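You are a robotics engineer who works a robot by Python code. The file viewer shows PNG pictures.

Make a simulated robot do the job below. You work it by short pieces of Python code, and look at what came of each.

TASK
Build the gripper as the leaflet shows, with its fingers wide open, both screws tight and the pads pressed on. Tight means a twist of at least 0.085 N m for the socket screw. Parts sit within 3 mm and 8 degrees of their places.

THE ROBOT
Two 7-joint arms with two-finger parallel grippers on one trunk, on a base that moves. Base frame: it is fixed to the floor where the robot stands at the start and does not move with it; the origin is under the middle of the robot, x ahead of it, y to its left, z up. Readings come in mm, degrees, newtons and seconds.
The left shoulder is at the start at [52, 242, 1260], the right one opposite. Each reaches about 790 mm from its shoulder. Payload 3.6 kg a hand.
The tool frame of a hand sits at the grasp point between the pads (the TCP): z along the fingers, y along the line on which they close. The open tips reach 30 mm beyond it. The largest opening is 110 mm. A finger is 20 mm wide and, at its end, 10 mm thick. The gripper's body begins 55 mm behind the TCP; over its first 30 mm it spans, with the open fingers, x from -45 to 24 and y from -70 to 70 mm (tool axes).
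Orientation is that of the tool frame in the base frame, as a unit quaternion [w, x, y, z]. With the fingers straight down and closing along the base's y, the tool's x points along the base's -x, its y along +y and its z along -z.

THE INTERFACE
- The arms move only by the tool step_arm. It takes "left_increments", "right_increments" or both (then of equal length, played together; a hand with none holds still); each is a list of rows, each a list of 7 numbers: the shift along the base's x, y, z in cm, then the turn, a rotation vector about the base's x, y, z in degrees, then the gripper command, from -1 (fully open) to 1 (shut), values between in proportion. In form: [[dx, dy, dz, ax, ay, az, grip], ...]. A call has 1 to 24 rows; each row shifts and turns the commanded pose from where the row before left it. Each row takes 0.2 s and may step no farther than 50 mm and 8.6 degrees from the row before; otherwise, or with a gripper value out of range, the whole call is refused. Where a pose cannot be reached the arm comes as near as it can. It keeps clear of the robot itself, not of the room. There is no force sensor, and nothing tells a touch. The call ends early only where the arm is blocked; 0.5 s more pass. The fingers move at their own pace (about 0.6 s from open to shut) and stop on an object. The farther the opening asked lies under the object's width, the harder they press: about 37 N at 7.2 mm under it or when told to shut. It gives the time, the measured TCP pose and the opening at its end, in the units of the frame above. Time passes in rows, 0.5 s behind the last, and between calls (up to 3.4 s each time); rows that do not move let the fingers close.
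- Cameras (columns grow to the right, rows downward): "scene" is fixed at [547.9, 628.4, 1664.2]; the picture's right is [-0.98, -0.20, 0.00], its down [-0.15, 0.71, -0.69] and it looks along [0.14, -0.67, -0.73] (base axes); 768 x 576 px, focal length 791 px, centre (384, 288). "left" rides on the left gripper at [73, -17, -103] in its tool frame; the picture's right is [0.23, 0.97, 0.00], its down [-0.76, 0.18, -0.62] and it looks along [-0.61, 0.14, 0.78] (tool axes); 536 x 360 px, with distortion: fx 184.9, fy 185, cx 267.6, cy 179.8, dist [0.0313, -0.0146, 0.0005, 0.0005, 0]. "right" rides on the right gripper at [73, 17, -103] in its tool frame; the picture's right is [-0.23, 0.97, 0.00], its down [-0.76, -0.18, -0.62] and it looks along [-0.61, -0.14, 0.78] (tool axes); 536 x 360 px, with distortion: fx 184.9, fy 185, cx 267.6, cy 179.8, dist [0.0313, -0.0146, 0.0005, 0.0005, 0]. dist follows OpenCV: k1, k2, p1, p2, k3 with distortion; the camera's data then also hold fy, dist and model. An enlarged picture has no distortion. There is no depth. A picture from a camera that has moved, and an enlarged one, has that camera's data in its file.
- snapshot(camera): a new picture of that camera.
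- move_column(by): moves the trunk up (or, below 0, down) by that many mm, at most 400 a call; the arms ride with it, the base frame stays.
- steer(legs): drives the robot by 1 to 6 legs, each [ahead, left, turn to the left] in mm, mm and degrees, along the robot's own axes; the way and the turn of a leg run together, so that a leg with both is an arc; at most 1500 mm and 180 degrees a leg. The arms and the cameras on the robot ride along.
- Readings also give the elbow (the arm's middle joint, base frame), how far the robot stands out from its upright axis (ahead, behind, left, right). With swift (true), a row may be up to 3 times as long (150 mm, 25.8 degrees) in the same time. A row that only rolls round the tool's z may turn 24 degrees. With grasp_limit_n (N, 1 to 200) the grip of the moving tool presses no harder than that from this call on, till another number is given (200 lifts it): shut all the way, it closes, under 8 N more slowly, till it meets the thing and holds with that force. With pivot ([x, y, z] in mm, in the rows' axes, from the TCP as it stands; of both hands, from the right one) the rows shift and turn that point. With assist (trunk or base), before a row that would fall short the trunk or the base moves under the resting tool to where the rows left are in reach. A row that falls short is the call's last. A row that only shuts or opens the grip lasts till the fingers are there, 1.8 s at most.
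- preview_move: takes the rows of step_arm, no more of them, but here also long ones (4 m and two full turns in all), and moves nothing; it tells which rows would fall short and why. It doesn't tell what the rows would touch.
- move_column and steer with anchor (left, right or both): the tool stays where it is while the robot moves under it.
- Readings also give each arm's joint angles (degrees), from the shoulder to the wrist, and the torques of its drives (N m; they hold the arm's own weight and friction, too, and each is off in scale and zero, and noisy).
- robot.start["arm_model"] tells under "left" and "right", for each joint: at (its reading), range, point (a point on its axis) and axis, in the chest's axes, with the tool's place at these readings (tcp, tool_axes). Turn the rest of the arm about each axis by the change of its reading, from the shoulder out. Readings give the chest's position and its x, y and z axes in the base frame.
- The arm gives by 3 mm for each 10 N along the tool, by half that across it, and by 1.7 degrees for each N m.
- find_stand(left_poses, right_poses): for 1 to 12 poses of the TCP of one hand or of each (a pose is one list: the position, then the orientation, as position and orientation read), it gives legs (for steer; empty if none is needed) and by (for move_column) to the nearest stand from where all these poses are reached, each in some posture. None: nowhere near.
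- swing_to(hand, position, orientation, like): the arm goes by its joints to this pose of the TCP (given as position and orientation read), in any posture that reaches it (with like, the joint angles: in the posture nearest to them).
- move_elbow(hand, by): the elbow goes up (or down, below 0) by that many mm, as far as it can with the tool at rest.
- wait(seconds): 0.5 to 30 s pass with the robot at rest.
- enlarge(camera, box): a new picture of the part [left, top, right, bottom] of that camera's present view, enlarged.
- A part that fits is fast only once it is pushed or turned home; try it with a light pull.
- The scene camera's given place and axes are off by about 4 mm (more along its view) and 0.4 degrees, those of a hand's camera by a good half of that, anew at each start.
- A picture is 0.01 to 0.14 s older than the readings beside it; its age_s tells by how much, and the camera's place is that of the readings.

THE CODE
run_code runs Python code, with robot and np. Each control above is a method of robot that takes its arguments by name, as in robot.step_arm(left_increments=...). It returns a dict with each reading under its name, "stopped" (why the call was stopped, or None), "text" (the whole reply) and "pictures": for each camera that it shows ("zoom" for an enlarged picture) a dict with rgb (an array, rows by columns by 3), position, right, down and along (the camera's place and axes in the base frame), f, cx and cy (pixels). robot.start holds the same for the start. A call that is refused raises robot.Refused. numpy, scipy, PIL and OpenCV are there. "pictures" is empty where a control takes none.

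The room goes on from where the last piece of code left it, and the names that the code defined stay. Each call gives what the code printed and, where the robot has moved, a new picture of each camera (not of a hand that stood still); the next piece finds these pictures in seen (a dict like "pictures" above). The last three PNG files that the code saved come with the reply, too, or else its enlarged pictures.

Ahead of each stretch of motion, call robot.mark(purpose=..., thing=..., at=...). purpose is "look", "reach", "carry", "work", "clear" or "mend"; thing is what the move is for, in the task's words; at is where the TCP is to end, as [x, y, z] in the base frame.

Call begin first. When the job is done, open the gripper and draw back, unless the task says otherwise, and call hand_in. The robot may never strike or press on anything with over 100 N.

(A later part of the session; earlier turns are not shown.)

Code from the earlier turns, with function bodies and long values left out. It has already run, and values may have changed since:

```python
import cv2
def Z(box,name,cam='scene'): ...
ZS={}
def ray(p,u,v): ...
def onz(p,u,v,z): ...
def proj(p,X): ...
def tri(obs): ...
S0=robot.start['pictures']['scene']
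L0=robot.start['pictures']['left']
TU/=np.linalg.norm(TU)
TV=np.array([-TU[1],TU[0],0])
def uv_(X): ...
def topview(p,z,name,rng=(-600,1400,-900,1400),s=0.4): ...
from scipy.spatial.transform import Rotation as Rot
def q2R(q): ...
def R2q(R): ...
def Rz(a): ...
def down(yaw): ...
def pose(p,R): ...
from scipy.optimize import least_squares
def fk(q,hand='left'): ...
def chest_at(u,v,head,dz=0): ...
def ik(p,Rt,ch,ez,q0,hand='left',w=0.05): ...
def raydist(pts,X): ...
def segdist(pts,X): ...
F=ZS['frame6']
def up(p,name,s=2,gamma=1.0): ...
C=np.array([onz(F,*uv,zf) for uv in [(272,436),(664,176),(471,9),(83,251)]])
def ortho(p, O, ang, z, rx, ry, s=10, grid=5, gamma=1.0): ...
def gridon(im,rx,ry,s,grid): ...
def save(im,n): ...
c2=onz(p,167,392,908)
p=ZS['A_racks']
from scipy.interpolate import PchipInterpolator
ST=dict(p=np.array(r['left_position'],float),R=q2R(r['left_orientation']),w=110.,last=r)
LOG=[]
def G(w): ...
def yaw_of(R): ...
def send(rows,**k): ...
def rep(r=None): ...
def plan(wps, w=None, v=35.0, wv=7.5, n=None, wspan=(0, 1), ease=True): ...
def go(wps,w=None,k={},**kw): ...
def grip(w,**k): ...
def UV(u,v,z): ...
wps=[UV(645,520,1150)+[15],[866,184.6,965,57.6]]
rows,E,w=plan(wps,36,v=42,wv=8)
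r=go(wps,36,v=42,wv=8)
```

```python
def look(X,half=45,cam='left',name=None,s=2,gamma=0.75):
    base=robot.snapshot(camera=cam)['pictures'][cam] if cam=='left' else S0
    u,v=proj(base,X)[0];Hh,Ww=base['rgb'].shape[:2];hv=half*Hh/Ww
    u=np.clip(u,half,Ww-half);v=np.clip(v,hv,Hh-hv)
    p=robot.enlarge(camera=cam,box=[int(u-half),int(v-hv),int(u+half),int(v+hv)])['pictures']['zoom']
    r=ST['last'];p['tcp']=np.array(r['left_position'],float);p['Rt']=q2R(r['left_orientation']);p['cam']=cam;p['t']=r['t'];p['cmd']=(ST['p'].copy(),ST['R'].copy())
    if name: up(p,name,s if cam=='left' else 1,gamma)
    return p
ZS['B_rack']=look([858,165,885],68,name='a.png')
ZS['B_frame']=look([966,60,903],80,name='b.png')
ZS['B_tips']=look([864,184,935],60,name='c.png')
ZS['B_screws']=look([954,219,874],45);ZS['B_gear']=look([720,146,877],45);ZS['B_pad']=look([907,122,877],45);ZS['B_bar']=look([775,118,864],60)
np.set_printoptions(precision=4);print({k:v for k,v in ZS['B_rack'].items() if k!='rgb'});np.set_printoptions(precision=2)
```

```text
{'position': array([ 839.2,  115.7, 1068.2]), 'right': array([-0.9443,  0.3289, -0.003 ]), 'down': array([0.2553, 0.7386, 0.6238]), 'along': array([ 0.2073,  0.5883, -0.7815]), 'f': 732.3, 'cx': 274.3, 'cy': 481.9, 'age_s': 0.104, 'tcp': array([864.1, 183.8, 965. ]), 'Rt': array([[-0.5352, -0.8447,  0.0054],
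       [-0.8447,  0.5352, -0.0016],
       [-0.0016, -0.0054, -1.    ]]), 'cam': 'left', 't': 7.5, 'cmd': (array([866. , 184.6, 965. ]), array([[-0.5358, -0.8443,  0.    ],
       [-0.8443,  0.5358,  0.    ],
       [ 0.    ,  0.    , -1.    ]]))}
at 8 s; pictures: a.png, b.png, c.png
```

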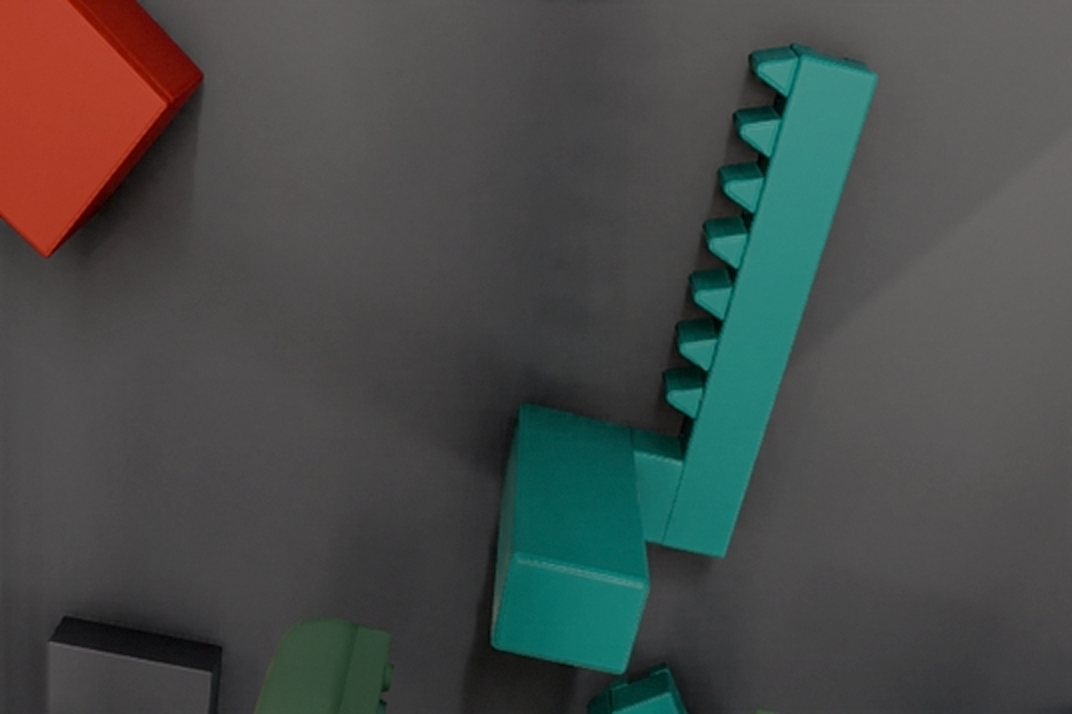

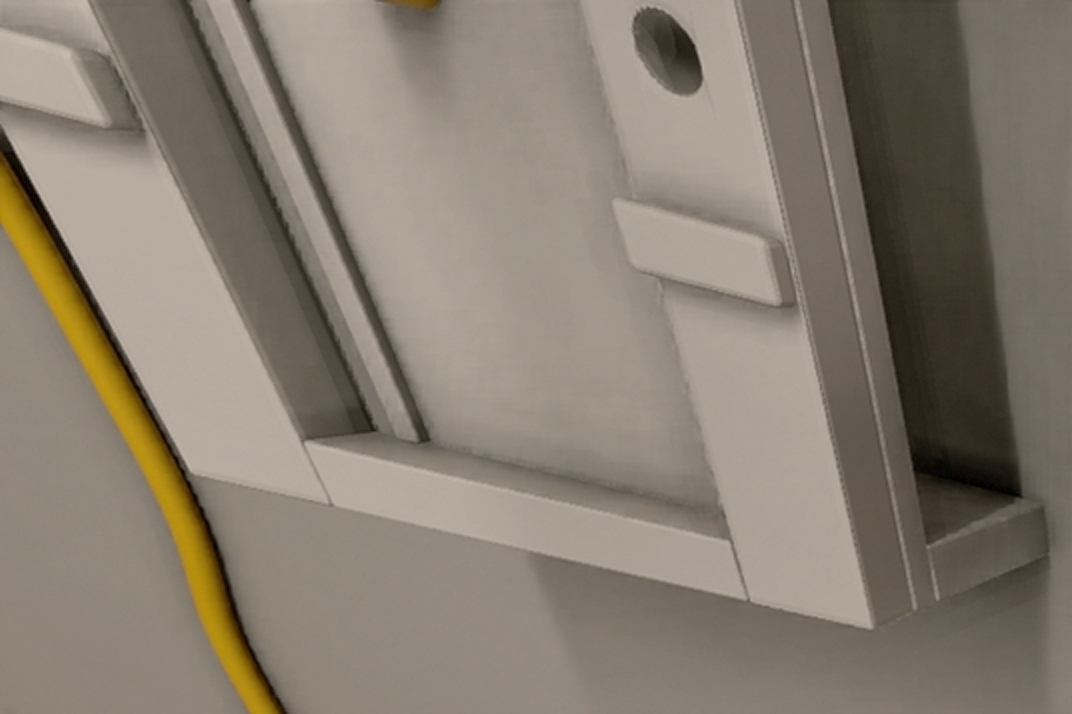

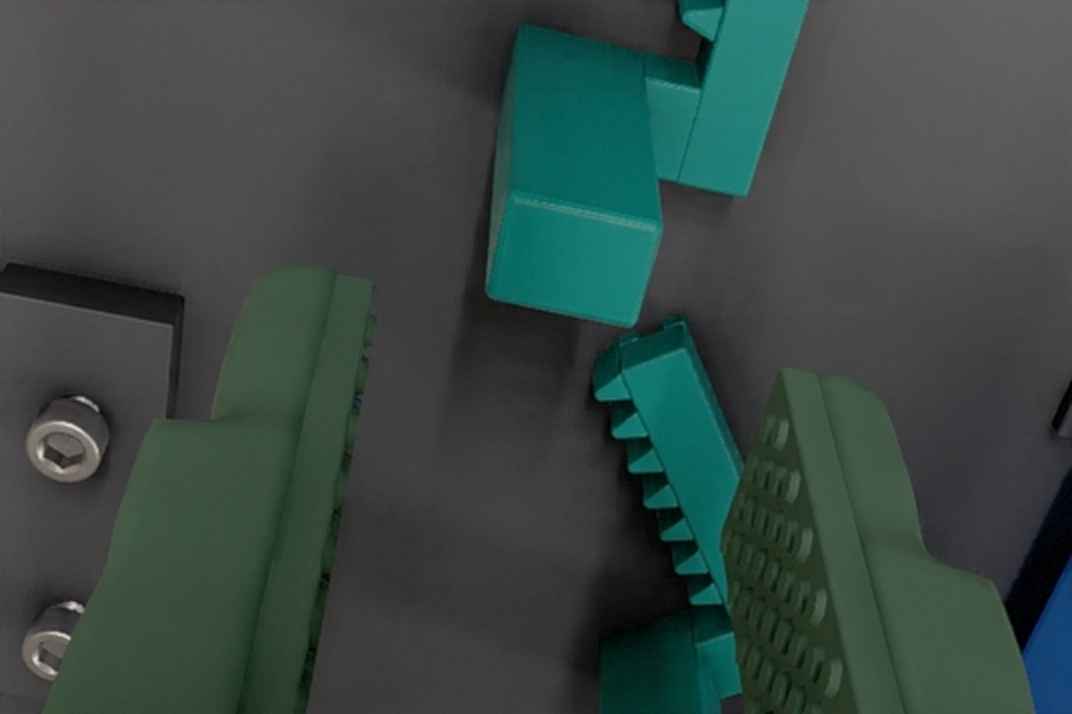

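```python
def h2(u,v): return ((u+0.5)/2-0.5,(v+0.5)/2-0.5)
def intool(p):
    q=dict(p);R=p['Rt'];q['position']=R.T@(p['position']-p['tcp'])
    for k in('right','down','along'): q[k]=R.T@p[k]
    return q
def planeview(p,O,ex,ey,rx,ry,s=10,grid=5,gamma=0.75):
    xs=np.arange(rx[0],rx[1],1/s);ys=np.arange(ry[1],ry[0],-1/s);X,Y=np.meshgrid(xs,ys)
    P=np.array(O,float)+X.reshape(-1,1)*np.array(ex)+Y.reshape(-1,1)*np.array(ey)
    q=proj(p,P).reshape(X.shape+(2,)).astype('f4')
    im=cv2.remap(p['rgb'],q[...,0],q[...,1],cv2.INTER_CUBIC)
    return gridon((255*(im/255.)**gamma).astype('u1'),rx,ry,s,grid)
ZS['B_fing']=look([864,184,960],80)
T=intool(ZS['B_fing']);print(T['position'],T['along'])
save(planeview(T,[10,0,0],[0,1,0],[0,0,1],(-45,45),(-30,40),s=12),'a.png')
save(ortho(ZS['B_rack'],(866,184.6),-122.4,866,(-12,62),(-30,15),s=14,gamma=0.7),'b.png')
save(np.hstack([cv2.resize(ZS[k]['rgb'],None,fx=1,fy=1) for k in('B_screws','B_gear','B_pad')]),'c.png')
```

```text
[  70.69  -15.98 -103.23] [-0.61  0.14  0.78]
at 8 s; pictures: a.png, b.png, c.png
```

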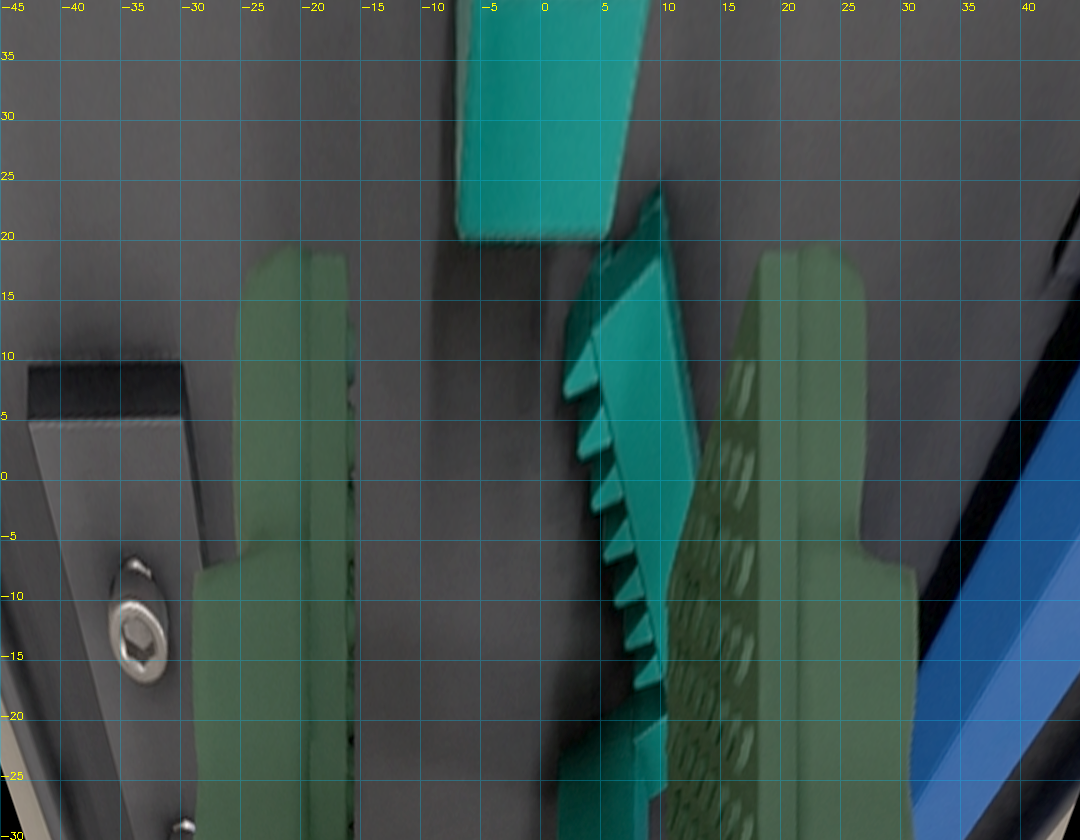

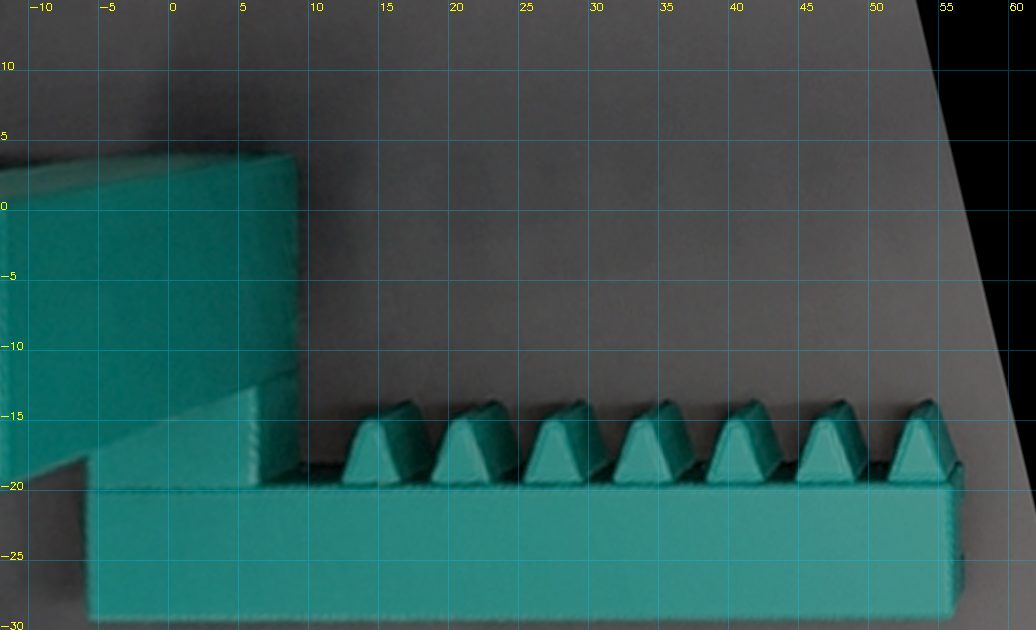

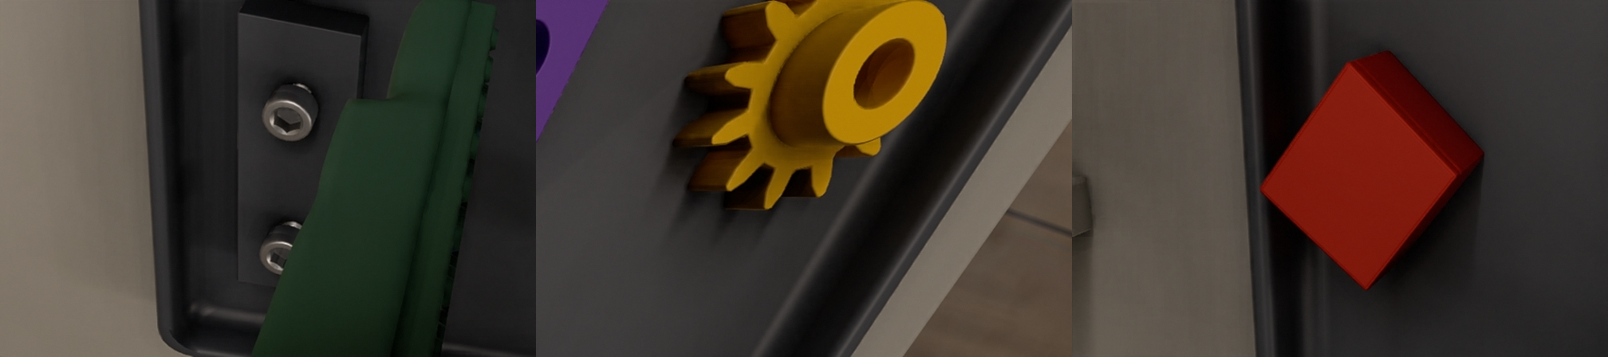

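```python
s=robot.snapshot(camera='left');print(s.keys());print(s['text']);print(s['pictures']['left']['position'])
for k in ('B_rack','B_frame','B_fing'): print(ZS[k]['position'])
print(r['pictures'].keys(), [ (k,v['position']) for k,v in r['pictures'].items()])
```

```text
dict_keys(['stopped', 'text', 'taken', 'pictures'])
taken
[ 839.2  115.7 1068.2]
[ 839.2  115.7 1068.2]
[ 839.2  115.7 1068.2]
[ 839.2  115.7 1068.2]
dict_keys([]) []
at 8 s; pictures: none, as the robot has not moved
```

```python
r=robot.wait(seconds=0.5);ST['last']=r;rep()
s=robot.snapshot(camera='left')['pictures']['left'];print(s['position'])
s['tcp']=np.array(r['left_position']);s['Rt']=q2R(r['left_orientation']);T=intool(s);np.set_printoptions(precision=4);print(T['position'],T['right'],T['down'],T['along'])
for p,rr in ((L0,robot.start),):
    s=dict(p);s['tcp']=np.array(rr['left_position']);s['Rt']=q2R(rr['left_orientation']);T=intool(s);print(T['position'],T['right'],T['down'],T['along'])
np.set_printoptions(precision=2)
```

```text
t 8.0 pos [863.9 183.9 965.3] err [-2.1 -0.7  0.3] rot err [-0.05 -0.16  0.04] open 35.8 
 q [117.8, 110.9, -123.9, 104.8, 107.8, -95.7, 131.7] tq [2.56, -4.7, 8.52, -0.04, 0.11, -0.1, 0.0] elbow [ 334.  658. 1211.]
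[ 838.9  115.8 1068.5]
[  70.8242  -15.6104 -103.2138] [0.227  0.9739 0.0011] [-0.7613  0.178  -0.6234] [-0.6073  0.1407  0.7819]
[  73.2929  -16.     -103.6468] [0.2281 0.9737 0.0005] [-0.7633  0.1791 -0.6207] [-0.6045  0.1411  0.7841]
at 8 s; pictures: scene
```

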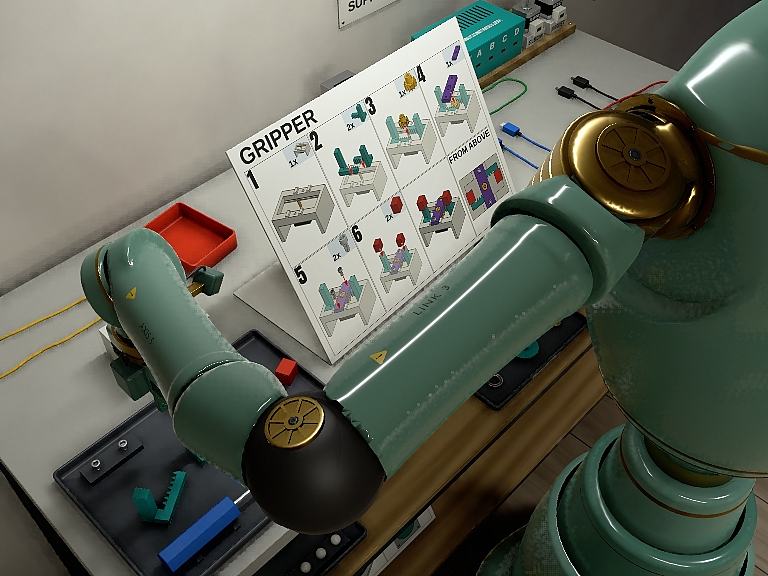

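```python
def crop(p,box,s,name,gamma=0.6):
    im=p['rgb'][box[1]:box[3],box[0]:box[2]];im=cv2.resize(im,None,fx=s,fy=s,interpolation=cv2.INTER_CUBIC)
    im=(255*(im/255.)**gamma).astype('u1')
    if name: save(im,name)
    return im
save(np.hstack([crop(L0,(180,115,220,165),12,None),crop(L0,(315,145,355,195),12,None)]),'a.png')
up(ZS['B_fing'],'b.png',2,0.6);crop(ZS['L0'],(130,50,230,160),8,'c.png',0.5)
```

```text
at 8 s; pictures: a.png, b.png, c.png
```

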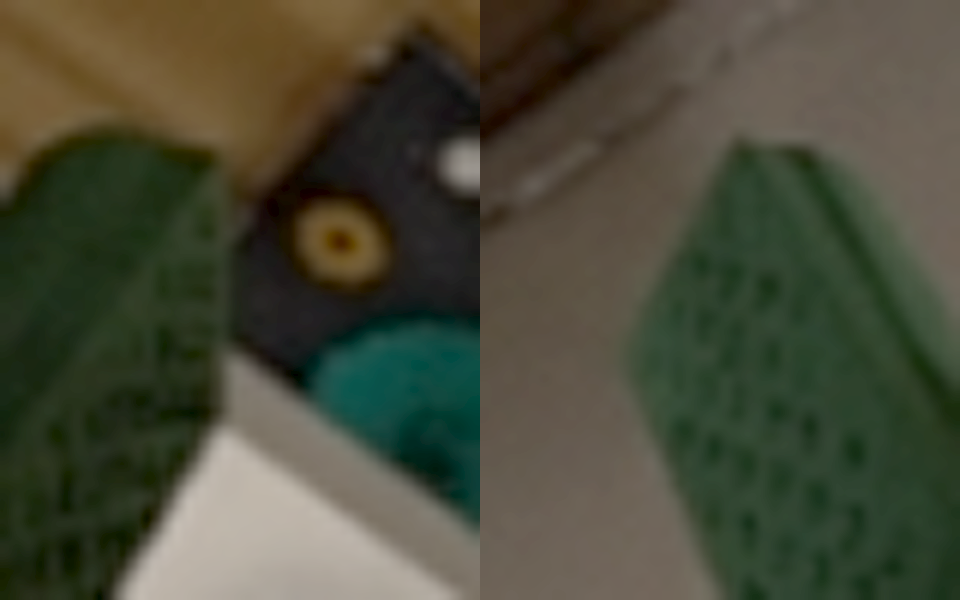

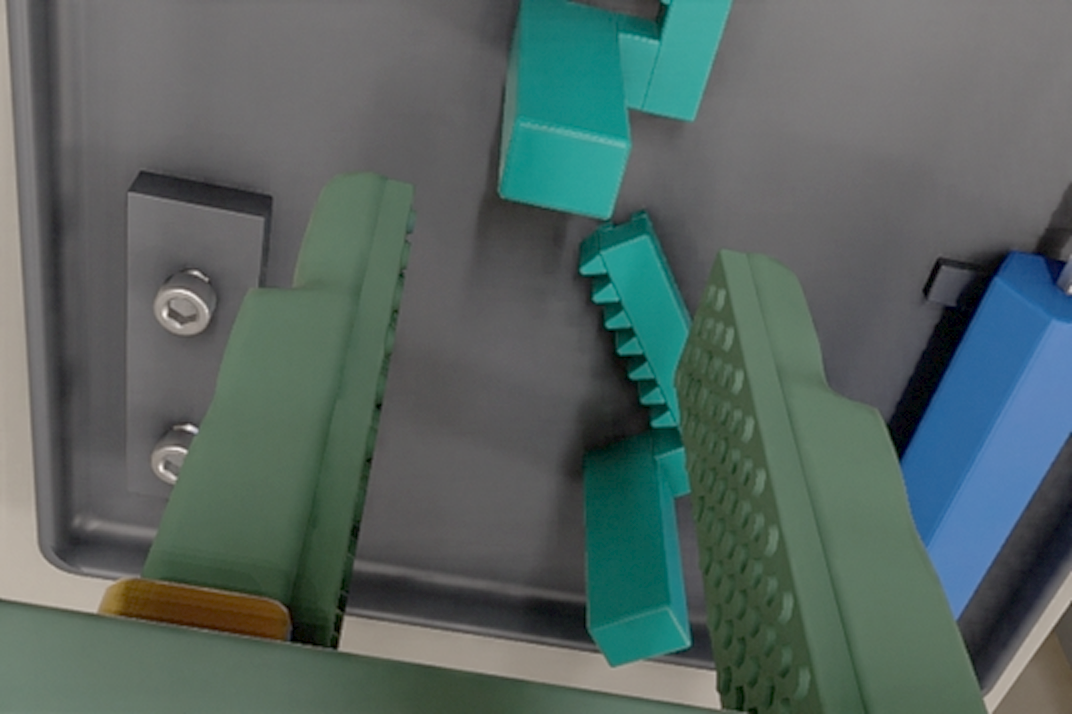

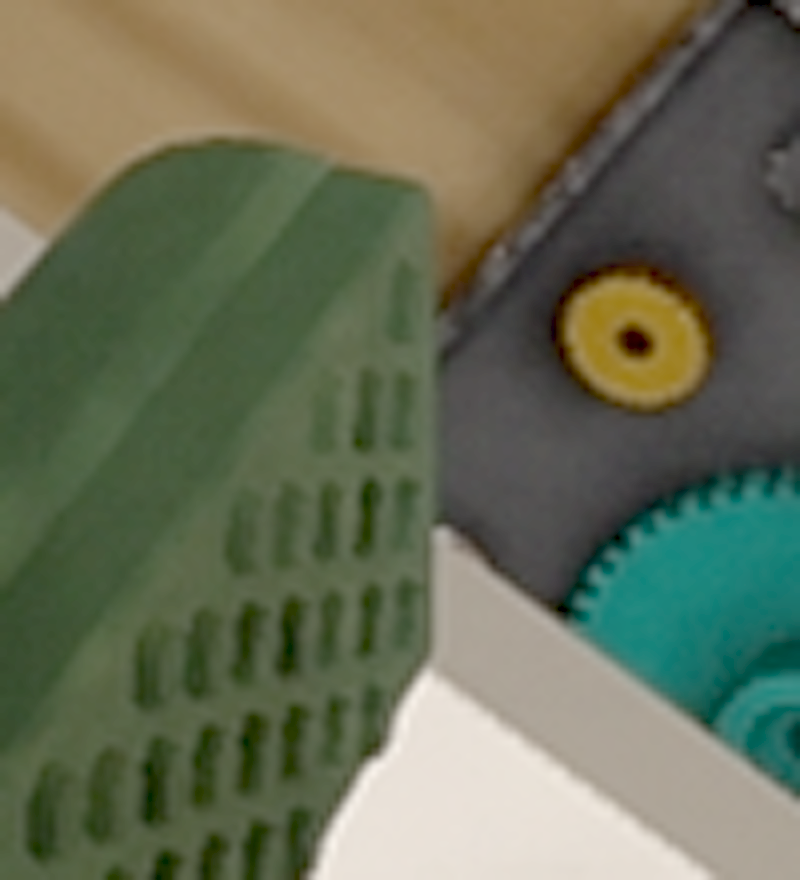

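```python
# nominal mount
al=np.array([-0.606,0.1410,0.783]);al/=np.linalg.norm(al);ri=np.array([0.2275,0.9738,0.0]);ri-=al*(ri@al);ri/=np.linalg.norm(ri)
M0=np.stack([ri,np.cross(al,ri),al],1);MP0=np.array([73,-17,-103.])
def tcam(p,mp=None,M=None):
    q=dict(p);mp=MP if mp is None else mp;M=MR if M is None else M
    q['position']=mp;q['right'],q['down'],q['along']=M.T;return q
def cz(box,s,u,v): return (box[0]+(u+0.5)/s-0.5,box[1]+(v+0.5)/s-0.5)
tipobs=[(ZS['B_tips'],h2(372,282),(1,-1,35.8)),(ZS['B_tips'],h2(781,368),(1,1,35.8)),(ZS['B_tips'],h2(721,550),(-1,1,35.8)),
 (ZS['B_fing'],h2(413,185),(1,-1,35.8)),(ZS['B_fing'],h2(722,250),(1,1,35.8)),(ZS['B_fing'],h2(676,385),(-1,1,35.8)),
 (ZS['L0'],cz((130,50),8,432,185),(1,-1,110)),(ZS['L0'],cz((130,50),8,434,665),(-1,-1,110)),
 (L0,cz((315,145),12,735-480,140),(1,1,110)),(L0,cz((315,145),12,625-480,360),(-1,1,110))]
def res(x):
    mp=MP0+x[:3];M=Rot.from_rotvec(np.radians(x[3:6])).as_matrix()@M0;o=[]
    for p,uv,(sx,sy,w) in tipobs:
        o+=list((proj(tcam(p,mp,M),[sx*x[6],sy*(w/2+x[7]),30+x[8]])[0]-uv)/0.6)
    return np.r_[o,x[:3]/2.3,x[3:6]/0.25,(x[6]-10)/1,(x[7]-0.5)/0.5,x[8]/0.3]
s=least_squares(res,np.r_[np.zeros(6),10,0.5,0]);print(s.x,s.fun[:20],np.sqrt(np.diag(np.linalg.inv(s.jac.T@s.jac))))
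MP=MP0+s.x[:3];MR=Rot.from_rotvec(np.radians(s.x[3:6])).as_matrix()@M0
def fitpts(obs,x0,fn,sig=None):
    s=least_squares(lambda x:np.concatenate([proj(p,fn(x,P))[0]-uv for p,uv,P in obs]+([] if sig is None else [(x-x0)/np.array(sig)])),x0)
    return s.x,s.fun
# rack in the tool frame: local x along bar, y, z up from the bar top
def rack_fn(x,P):
    P=np.array(P,float);P[2]*=x[4]/40;return x[:3]+RDz(x[3])@P
def RDz(a): return np.diag([1.,-1,-1])@Rz(a)
T=tcam(ZS['B_rack'])
obs=[(T,h2(878,72),(53.7,-24,0)),(T,h2(803,53),(53.7,-14.5,0)),(T,h2(724,558),(-6,-24,0)),(T,h2(663,545),(-6,-14.5,0)),(T,h2(490,647),(-6,8,40)),(T,h2(626,675),(-6,-8,40)),(T,h2(512,556),(6,8,40)),(T,h2(649,584),(6,-8,40))]
print(fitpts(obs,np.array([0,0,100,0,40.]),rack_fn))
```

```text
[ 3.07 -0.49 -0.96  0.27  0.22  0.12 10.16  1.15  0.02] [ 0.2  -0.29  2.28  0.89 -0.86 -2.23  0.15 -0.01 -0.41  0.4  -1.89 -0.79
 -0.01 -0.3  -0.53  2.12  1.15  0.98 -0.58  2.01] [0.62 0.59 0.64 0.19 0.23 0.12 0.07 0.11 0.3 ]
(array([ 7.58,  0.09, 91.59,  0.19, 42.79]), array([ 0.4 ,  0.98, -1.49, -0.28,  0.83,  0.47, -1.55, -0.36, -0.25,
        1.36, -0.04,  1.66, -0.35, -2.61,  2.27, -1.01]))
at 8 s; pictures: none, as the robot has not moved
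```

```python
def toolpose_from_cam(p):
    Rc=np.stack([p['right'],p['down'],p['along']],1);U,_,Vt=np.linalg.svd(Rc);Rc=U@Vt
    Rt=Rc@M0.T;return np.array(p['position'])-Rt@MP0,Rt
def wcam(p,tp,Rt):
    q=dict(p);q['position']=tp+Rt@MP;q['right'],q['down'],q['along']=(Rt@MR).T;return q
def scam(p,x):
    q=dict(p);R=Rot.from_rotvec(np.radians(x[3:6])).as_matrix();q['position']=S0['position']+x[:3]
    for k in('right','down','along'): q[k]=R@np.array(p[k])
    return q
OB=[] # (view, picture, uv, object, local point)
def add(view,p,obj,lst,two=False):
    for uv,P in lst: OB.append((view,p,np.array(h2(*uv) if two else uv,float),obj,np.array(P,float)))
add('S',F,'frame',[((272,436),(-56,-40,0)),((664,177),(56,-40,0)),((471,9),(56,40,0)),((83,251),(-56,40,0)),((452,283),(0,-32,0)),((299,143),(0,32,0))])
add('A',ZS['A_frame'],'frame',[((414,99),(-56,-40,0)),((289,319),(-56,40,0)),((229,130),(0,-32,0))])
add('B',ZS['B_frame'],'frame',[((668,51),(0,-32,0)),((873,629),(-56,-40,0)),((190,474),(-56,40,0)),((303,441),(-48.4,24.4,0)),((731,541),(-48.4,-24.4,0))],True)
add('B',ZS['B_rack'],'rack1',[((878,72),(53.7,-24,0)),((803,53),(53.7,-14.5,0)),((724,558),(-6,-24,0)),((663,545),(-6,-14.5,0)),((569,615),(0,0,42))],True)
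add('S',ZS['racks'],'rack1',[((373,88),(0,0,42)),((619,106),(53.7,-24,0)),((440,249),(-6,-24,0))])
add('A',ZS['A_racks'],'rack1',[((311,209),(0,0,42)),((258,122),(-6,-24,0)),((84,133),(53.7,-24,0))])
add('S',ZS['screws'],'s1',[((441,205),(0,0,0))]);add('S',ZS['screws'],'s2',[((245,348),(0,0,0))])
add('A',ZS['A_screws'],'s1',[((319,184),(0,0,0))]);add('A',ZS['A_screws'],'s2',[((415,177),(0,0,0))])
add('B',ZS['B_screws'],'s1',[((288,121),(0,0,0))])
add('S',ZS['bar'],'gear',[((516,425),(0,0,0))]);add('L',ZS['L1'],'gear',[((204,184),(0,0,0))]);add('B',ZS['B_gear'],'gear',[((885-536,73),(0,0,0))])
add('S',ZS['pad2'],'pad2',[((378,258),(0,0,0))]);add('A',ZS['A_screws'],'pad2',[((78,229),(0,0,0))]);add('B',ZS['B_pad'],'pad2',[((1359-1072,176),(0,0,0))])
add('S',ZS['bar'],'bar',[((380,371),(0,-32,0)),((297,290),(0,0,0)),((216,211),(0,32,0))]);add('L',ZS['L1'],'bar',[((172,217),(0,-32,0)),((134,248),(0,0,0)),((99,277),(0,32,0))])
add('A',ZS['A_bar'],'bar',[((615,116),(0,0,0)),((499,400),(0,32,0))],True)
add('S',ZS['bar'],'pad1',[((328,84),(0,0,0))]);add('A',ZS['A_bar'],'pad1',[((289,426),(0,0,0))],True)
OBJ=dict(frame=[966,45,904,-122.6],rack1=[866,185,866,-122.4],s1=[944,204,874,0],s2=[963,234,874,0],gear=[720,146,877,0],pad2=[907,122,877,0],bar=[785,111,864,-125],pad1=[790,61,877,0])
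def BA():
    global SC,OBJ,VC
    views=sorted({o[0] for o in OB}-{'S'});objs=list(OBJ)
    def un(x): return x[:6],{v:x[6+6*i:12+6*i] for i,v in enumerate(views)},{o:x[6+6*len(views)+4*i:10+6*len(views)+4*i] for i,o in enumerate(objs)}
    x0=np.r_[np.zeros(6+6*len(views)),np.concatenate([OBJ[o] for o in objs])]
    TP={id(o[1]):toolpose_from_cam(o[1]) for o in OB if o[0]!='S'}
    def res(x):
        sc,vc,ob=un(x);r=[]
        for v,p,uv,o,P in OB:
            if v=='S': c=scam(p,sc)
            else:
                tp,Rt=TP[id(p)];c=wcam(p,tp+vc[v][:3],Rot.from_rotvec(np.radians(vc[v][3:])).as_matrix()@Rt)
            r.append((proj(c,ob[o][:3]+Rz(ob[o][3])@P)[0]-uv)/1.0)
        r.append(sc[:3]/5);r.append(sc[3:]/0.4)
        for v in views: r.append(vc[v][:3]/1.2);r.append(vc[v][3:]/0.2)
        for o in objs: r.append([(ob[o][3]-OBJ[o][3])/50])
        return np.concatenate(r)
    s=least_squares(res,x0);SC,VC,OBJ=un(s.x)
    print('scene',SC);[print(v,VC[v]) for v in VC];[print(o,OBJ[o]) for o in OBJ]
    e=s.fun[:2*len(OB)].reshape(-1,2);print('rms',np.sqrt((e**2).mean()),[(OB[i][0],OB[i][3],e[i].round(1)) for i in range(len(OB)) if np.abs(e[i]).max()>2])
BA();print(toolpose_from_cam(ZS['B_rack'])[0]+VC['B'][:3])
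```

```text
scene [-4.56 -0.27  1.86 -0.33  0.06 -0.06]
A [ 0.25 -0.7   0.65  0.09 -0.12 -0.08]
B [-0.54  0.12 -1.12  0.19  0.19 -0.04]
L [ 0.54  0.6   0.36  0.09 -0.13  0.12]
frame [ 958.89   42.29  910.58 -122.61]
rack1 [ 859.51  180.78  872.57 -122.11]
s1 [937.52 199.61 880.33   0.  ]
s2 [956.49 230.25 880.28   0.  ]
gear [712.85 143.85 884.11   0.  ]
pad2 [900.03 118.72 883.5    0.  ]
bar [ 777.14  108.95  870.9  -125.05]
pad1 [783.5   57.08 884.69   0.  ]
rms 0.7183640393217765 []
[863.66 186.72 964.25]
at 8 s; pictures: none, as the robot has not moved
```

```python
OFF=ST['p']-(toolpose_from_cam(ZS['B_rack'])[0]+VC['B'][:3]);print(OFF)
t=np.array([859.5,180.8,919.6])+OFF
go([[t[0],t[1],945,57.8],list(t)+[57.8]],v=15)
grip(0)
ZS['C_rack']=look([850,165,885],90,name='a.png')
```

```text
[ 2.34 -2.12  0.75]
t 9.4 pos [861.5 178.8 919.8] err [-0.34  0.12 -0.55] rot err [-0.04 -0.16 -0.16] open 35.8 
 q [114.8, 106.0, -133.3, 101.1, 101.9, -79.7, 127.5] tq [3.21, -4.72, 7.54, -0.71, 0.0, -0.02, -0.04] elbow [ 353.  662. 1225.]
t 9.9 pos [861.8 179.  919.6] err [-0.04  0.32 -0.75] rot err [-0.15 -0.21 -0.16] open 15.1 
 q [114.8, 105.9, -133.4, 101.0, 102.0, -79.6, 127.4] tq [2.99, -4.15, 7.91, -0.4, 0.07, -0.04, -0.01] elbow [ 355.  663. 1225.]
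at 10 s; pictures: scene, left, a.png
```

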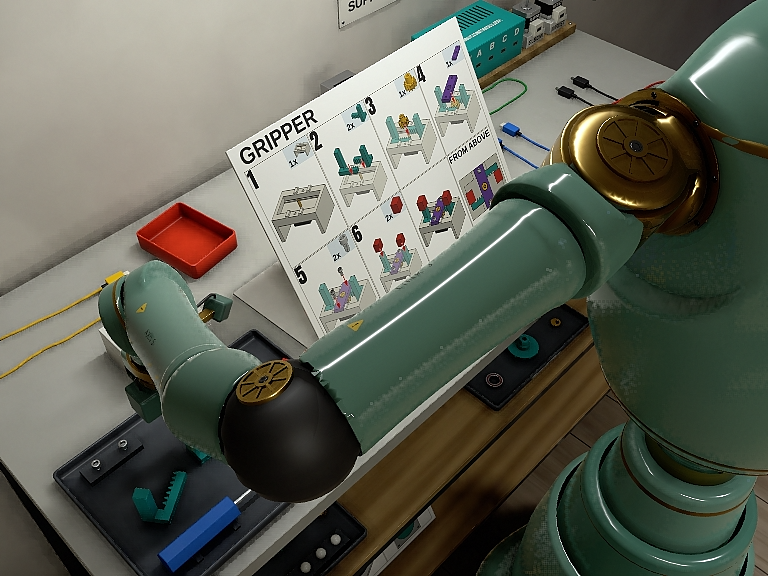

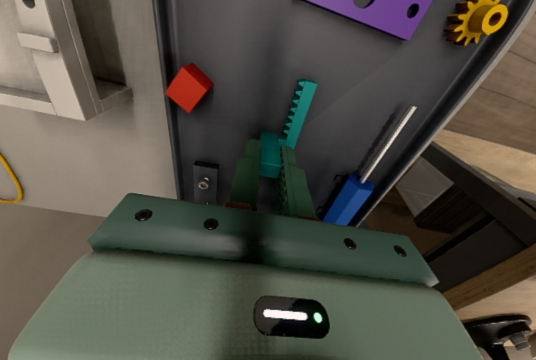

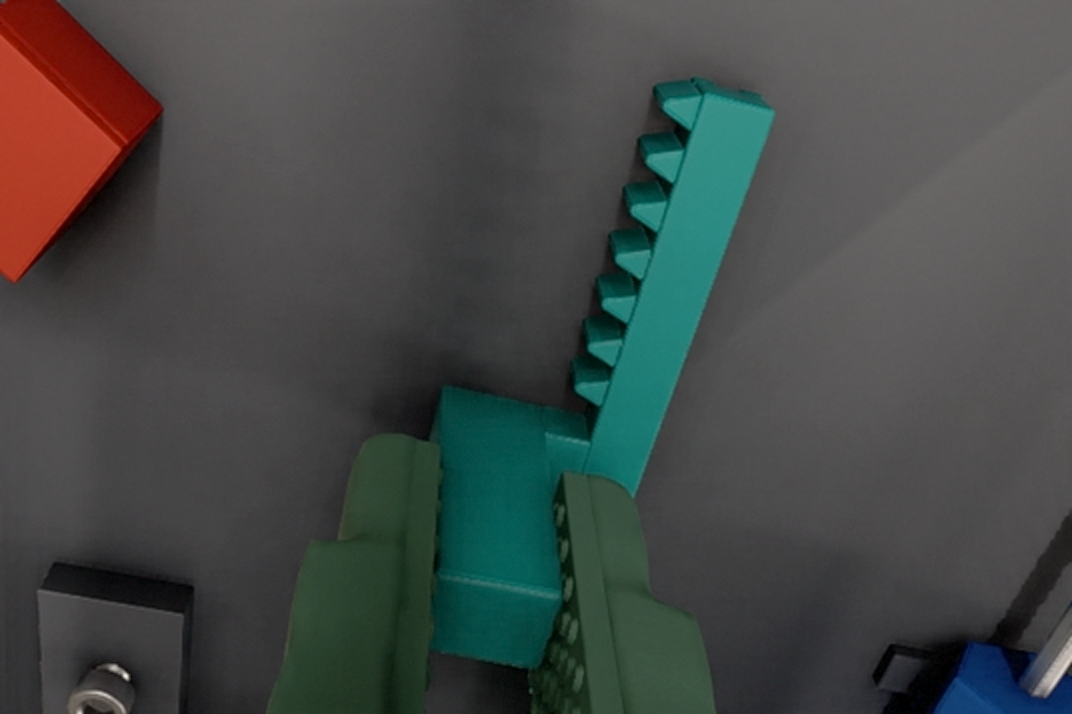

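```python
ZS['C_gear']=look([712.85,143.85,880],45);ZS['C_pad']=look([900,118.7,880],45);ZS['C_screws']=look([937.5,199.6,880],45);ZS['C_bar']=look([775,118,871],70)
def FW(X,Y,Z=0): f=OBJ['frame'];return f[:3]+Rz(f[3])@np.array([X,Y,Z],float)
t=FW(-41,0.5,0)+OFF;t[2]=977
robot.mark(purpose='carry',thing='first finger rack',at=[float(t[0]),float(t[1]),958])
p=ST['p']
go([[p[0]+6,p[1]-5,960,57.7],[(p[0]+t[0])/2,(p[1]+t[1])/2,992,57.5],list(t)+[57.4]],v=28)
ZS['D_all']=look(FW(-15,-8,0),100,name='a.png')
ZS['D_S']=look(FW(-10,0,10),64,cam='scene',name='b.png')
```

```text
t 12.3 pos [982.4  73.2 977.2] err [-1.34 -1.23  0.2 ] rot err [-0.15 -0.21  0.24] open 15.1 
 q [100.2, 76.2, -116.7, 71.5, 122.1, -82.7, 122.9] tq [10.49, -0.48, 7.73, -2.24, 0.12, -0.05, -0.03] elbow [ 503.  612. 1262.]
at 12 s; pictures: scene, left, a.png, b.png
```

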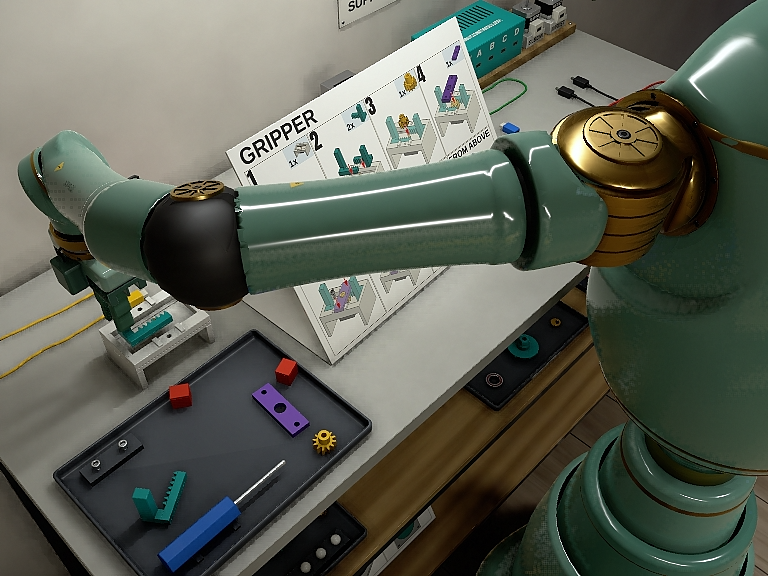

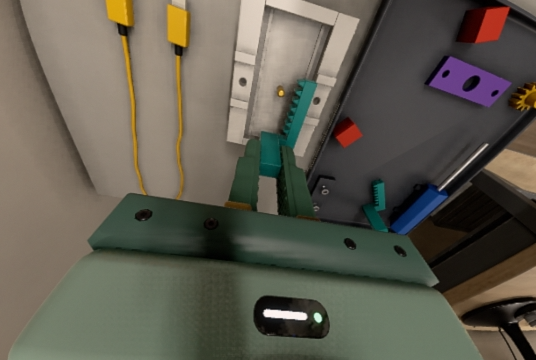

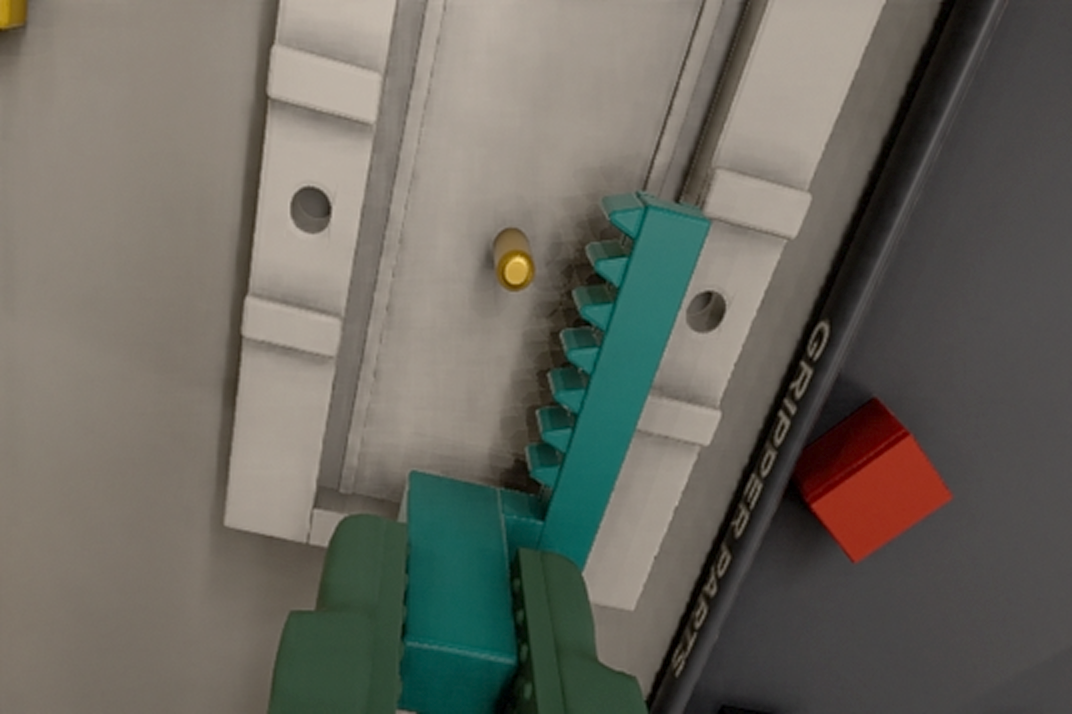

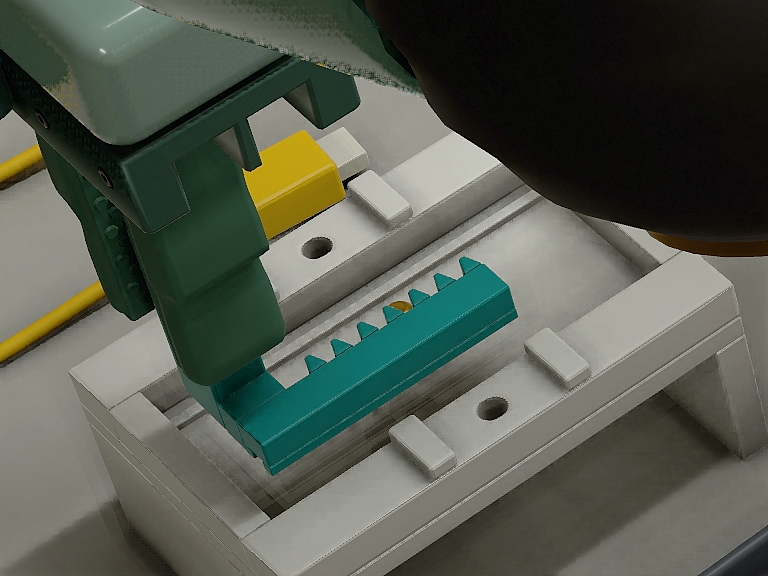

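```python
def mosaic(box=(210,0,370,190),name=None,gamma=0.75,f=1110.):
    base=robot.snapshot(camera='left')['pictures']['left'];s=f/base['f']
    W=int((box[2]-box[0])*s);H=int((box[3]-box[1])*s);cx=(base['cx']-box[0])*s;cy=(base['cy']-box[1])*s
    acc=np.zeros((H,W,3),'f4');wt=np.zeros((H,W),'f4');V,U=np.mgrid[0:H,0:W].astype('f4')
    xs=np.linspace(box[0]-3,box[2]-87,int(np.ceil((box[2]-box[0]-84)/76))+1);ys=np.linspace(max(0,box[1]-3),box[3]-57,int(np.ceil((box[3]-box[1]-54)/50))+1)
    for x in xs:
        for y in ys:
            x=int(np.clip(x,0,446));p=robot.enlarge(camera='left',box=[x,int(y),x+90,int(y)+60])['pictures']['zoom']
            u=(U-cx)*p['f']/f+p['cx'];v=(V-cy)*p['f']/f+p['cy'];h,w=p['rgb'].shape[:2]
            m=np.clip(np.minimum(np.minimum(u-1,w-2-u),np.minimum(v-1,h-2-v)),0,20).astype('f4')
            acc+=cv2.remap(p['rgb'],u.astype('f4'),v.astype('f4'),cv2.INTER_CUBIC)*m[...,None];wt+=m
    q={k:base[k] for k in('position','right','down','along')};q.update(rgb=(acc/np.maximum(wt,1e-6)[...,None]).clip(0,255).astype('u1'),f=f,cx=cx,cy=cy)
    r=ST['last'];q['tcp']=np.array(r['left_position'],float);q['Rt']=q2R(r['left_orientation']);q['cmd']=(ST['p'].copy(),ST['R'].copy())
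    if name: up(q,name,1,gamma)
    return q
ZS['D']=mosaic((215,0,365,185),'a.png')
```

```text
at 12 s; pictures: a.png
```

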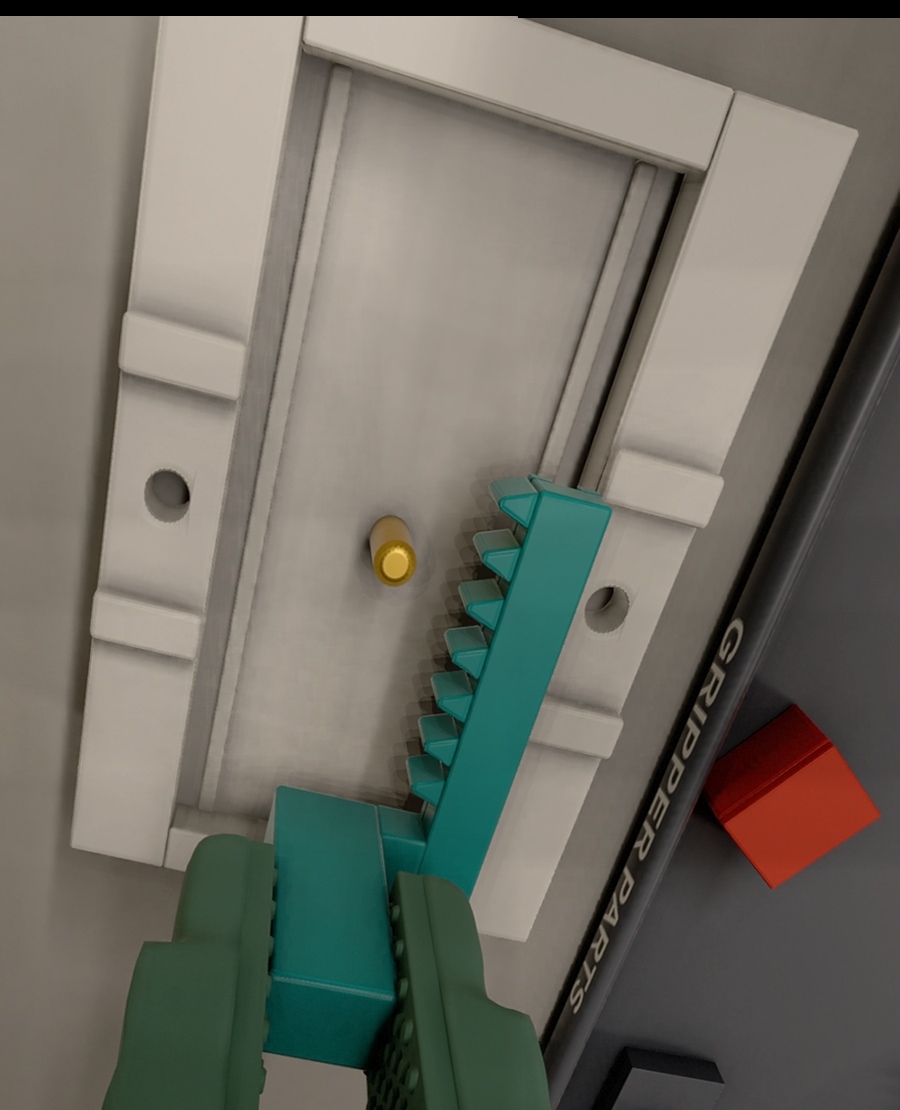

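```python
from scipy.ndimage import map_coordinates,gaussian_filter
def seg(a,b,step=1.5,trim=0.8):
    a=np.array(a,float);b=np.array(b,float);L=np.linalg.norm(b-a);d=(b-a)/L
    t=np.linspace(trim,L-trim,max(2,int(L/step)));return np.hstack([a+t[:,None]*d,np.tile(d,(len(t),1))])
def circ(c,r,n=28,a0=0,a1=360):
    a=np.radians(np.linspace(a0,a1,n,endpoint=False));return np.hstack([np.array(c,float)+r*np.stack([np.cos(a),np.sin(a),0*a],1),np.stack([-np.sin(a),np.cos(a),0*a],1)])
def poly(P,closed=True,**k): return np.vstack([seg(P[i],P[(i+1)%len(P)],**k) for i in range(len(P)-(0 if closed else 1))])
def find_edges(p,Wp,Wd,rng,mask=None,mode='rgb'):
    if '_g' not in p: p['_g']=gaussian_filter(np.sqrt(p['rgb'].astype('f4')/255)*255,(0.8,0.8,0))
    g=p['_g'];a=proj(p,Wp);t=proj(p,Wp+0.1*Wd)-a;t/=np.linalg.norm(t,axis=1)[:,None];n=np.stack([-t[:,1],t[:,0]],1)
    s=np.arange(-rng-1,rng+1.01,0.25);pr=0
    for dt in(-1.5,0,1.5):
        Q=a[:,None]+s[None,:,None]*n[:,None]+dt*t[:,None]
        pr=pr+np.stack([map_coordinates(g[...,c],[Q[...,1],Q[...,0]],order=1,mode='nearest') for c in range(3)],-1)/3
    if mode=='chroma': pr=(pr-pr.mean(-1,keepdims=True))
    gr=np.linalg.norm(pr[:,6:]-pr[:,:-6],axis=2);ss=s[3:-3];i=(gr*(1-0.3*(ss/rng)**2)).argmax(1);m=gr[np.arange(len(i)),i]
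    H,W=g.shape[:2];ok=(m>4)&(a[:,0]>4)&(a[:,0]<W-4)&(a[:,1]>4)&(a[:,1]<H-4)&(i>0)&(i<len(ss)-1)&(pr.sum(-1).min(1)>3 if mode=='rgb' else True)
    if mask is not None: ok&=mask[np.clip(a[:,1].astype(int),0,H-1),np.clip(a[:,0].astype(int),0,W-1)]
    return a+ss[i][:,None]*n,n,ok
def greymask(p,d=7):
    im=p['rgb'].astype('f4')+4;sat=(im.max(-1)-im.min(-1))/im.max(-1)
    bad=(sat>0.33)|((im[...,1]>im[...,0]*1.1))
    return ~cv2.dilate(bad.astype('u1'),np.ones((2*d+1,2*d+1),'u1')).astype(bool)
def Tx(x,c=np.zeros(3)):
    R=Rot.from_rotvec(np.radians(x[3:6])).as_matrix();return R,c+x[:3]-R@c
def efit(items,R0,t0,sig,rngs=(10,6,3,2.5),show=None,c=np.zeros(3),verbose=True):
    # items: (picture, edges in object coordinates, mask, mode); pose = (R0,t0) o Tx(x)
    x=np.zeros(6);sig=np.array(sig,float)
    def W(x,E): R,t=Tx(x,c);R2=R0@R;return E[:,:3]@R2.T+R0@t+t0,E[:,3:]@R2.T
    for rng in rngs:
        ms=[find_edges(p,*W(x,E),rng,m,mode) for p,E,m,mode in items]
        def res(x): return np.concatenate([(((proj(it[0],W(x,it[1])[0])-m[0])*m[1]).sum(1))[m[2]] for it,m in zip(items,ms)])
        def rr(x): e=res(x);k=max(0.7,rng/4);return np.r_[np.sign(e)*k*np.sqrt(np.log1p((e/k)**2))/1.5,x/sig]
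        s=least_squares(rr,x);x=s.x
    e=res(x)
    if verbose: print('  fit dx',x,'n',len(e),'med|e| %.2f'%np.median(np.abs(e)),'sd',np.sqrt(np.diag(np.linalg.inv(s.jac.T@s.jac))))
    if show:
        for (p,E,_,_),m,nm in zip(items,ms,show):
            if not nm: continue
            im=(255*(p['rgb']/255.)**0.7).astype('u1');a=proj(p,W(x,E)[0]);k=2 if im.shape[0]<700 else 1
            im=cv2.resize(im,None,fx=k,fy=k,interpolation=cv2.INTER_CUBIC)
            for q,o in zip(a,m[2]): cv2.circle(im,tuple(((q+0.5)*k*16-8).round().astype(int)),16,(255,0,0) if o else (0,0,255),-1,cv2.LINE_AA,4)
            save(im,nm)
    R,t=Tx(x,c);return R0@R,R0@t+t0
def inobj(p,R,t):
    q=dict(p);q['position']=R.T@(p['position']-t)
    for k in('right','down','along'): q[k]=R.T@p[k]
    return q
EF=np.vstack([seg((x0,y,0),(x1,y,0)) for y in(-40,40) for x0,x1 in((-56,-22),(-12,12),(22,56))]+[seg((x,-40,0),(x,40,0)) for x in(-56,56)]+[circ((0,y,0),3.25,40) for y in(-32,32)])
def frame_from_hand(p,show=None,rngs=(14,8,4,2.5,2.5)):
    tp,Rt=toolpose_from_cam(p);f=OBJ['frame']
    R,t=efit([(tcam(p),EF,greymask(p),'rgb')],Rt.T@Rz(f[3]),Rt.T@(f[:3]-tp),[3,3,3,.3,.3,1],rngs,show=[show])
    return R,t   # frame in tool
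def frame_from_scene(p,show=None,rngs=(10,5,2.5,2.5)):
    f=OBJ['frame'];c=scam(p,SC)
    R,t=efit([(c,EF,greymask(p)&(cv2.erode((p['rgb'].sum(-1)>90).astype('u1'),np.ones((9,9)))>0),'rgb')],Rz(f[3]),f[:3],[2,2,.1,.03,.03,1],rngs,show=[show])
    return R,t
def eul(R): return np.degrees(Rot.from_matrix(R).as_rotvec())
Rf,tf=frame_from_hand(ZS['D'],'a.png');print('tool in frame',-Rf.T@tf,eul(Rf.T@np.diag([1.,-1,-1])))
Rs,ts=frame_from_scene(ZS['D_S'],'b.png');print(ts,eul(Rs))
```

```text
fit dx [ 1.58  1.38  0.53  0.22 -0.24 -0.08] n 170 med|e| 0.23 sd [0.03 0.04 0.08 0.16 0.11 0.04]
tool in frame [-40.42   0.98  64.91] [-0.11  0.38  0.28]
  fit dx [ 0.1   0.5  -0.01 -0.01 -0.    0.11] n 150 med|e| 0.31 sd [0.06 0.1  0.1  0.03 0.03 0.07]
[959.25  41.94 910.57] [  -0.01    0.01 -122.5 ]
at 12 s; pictures: a.png, b.png
```

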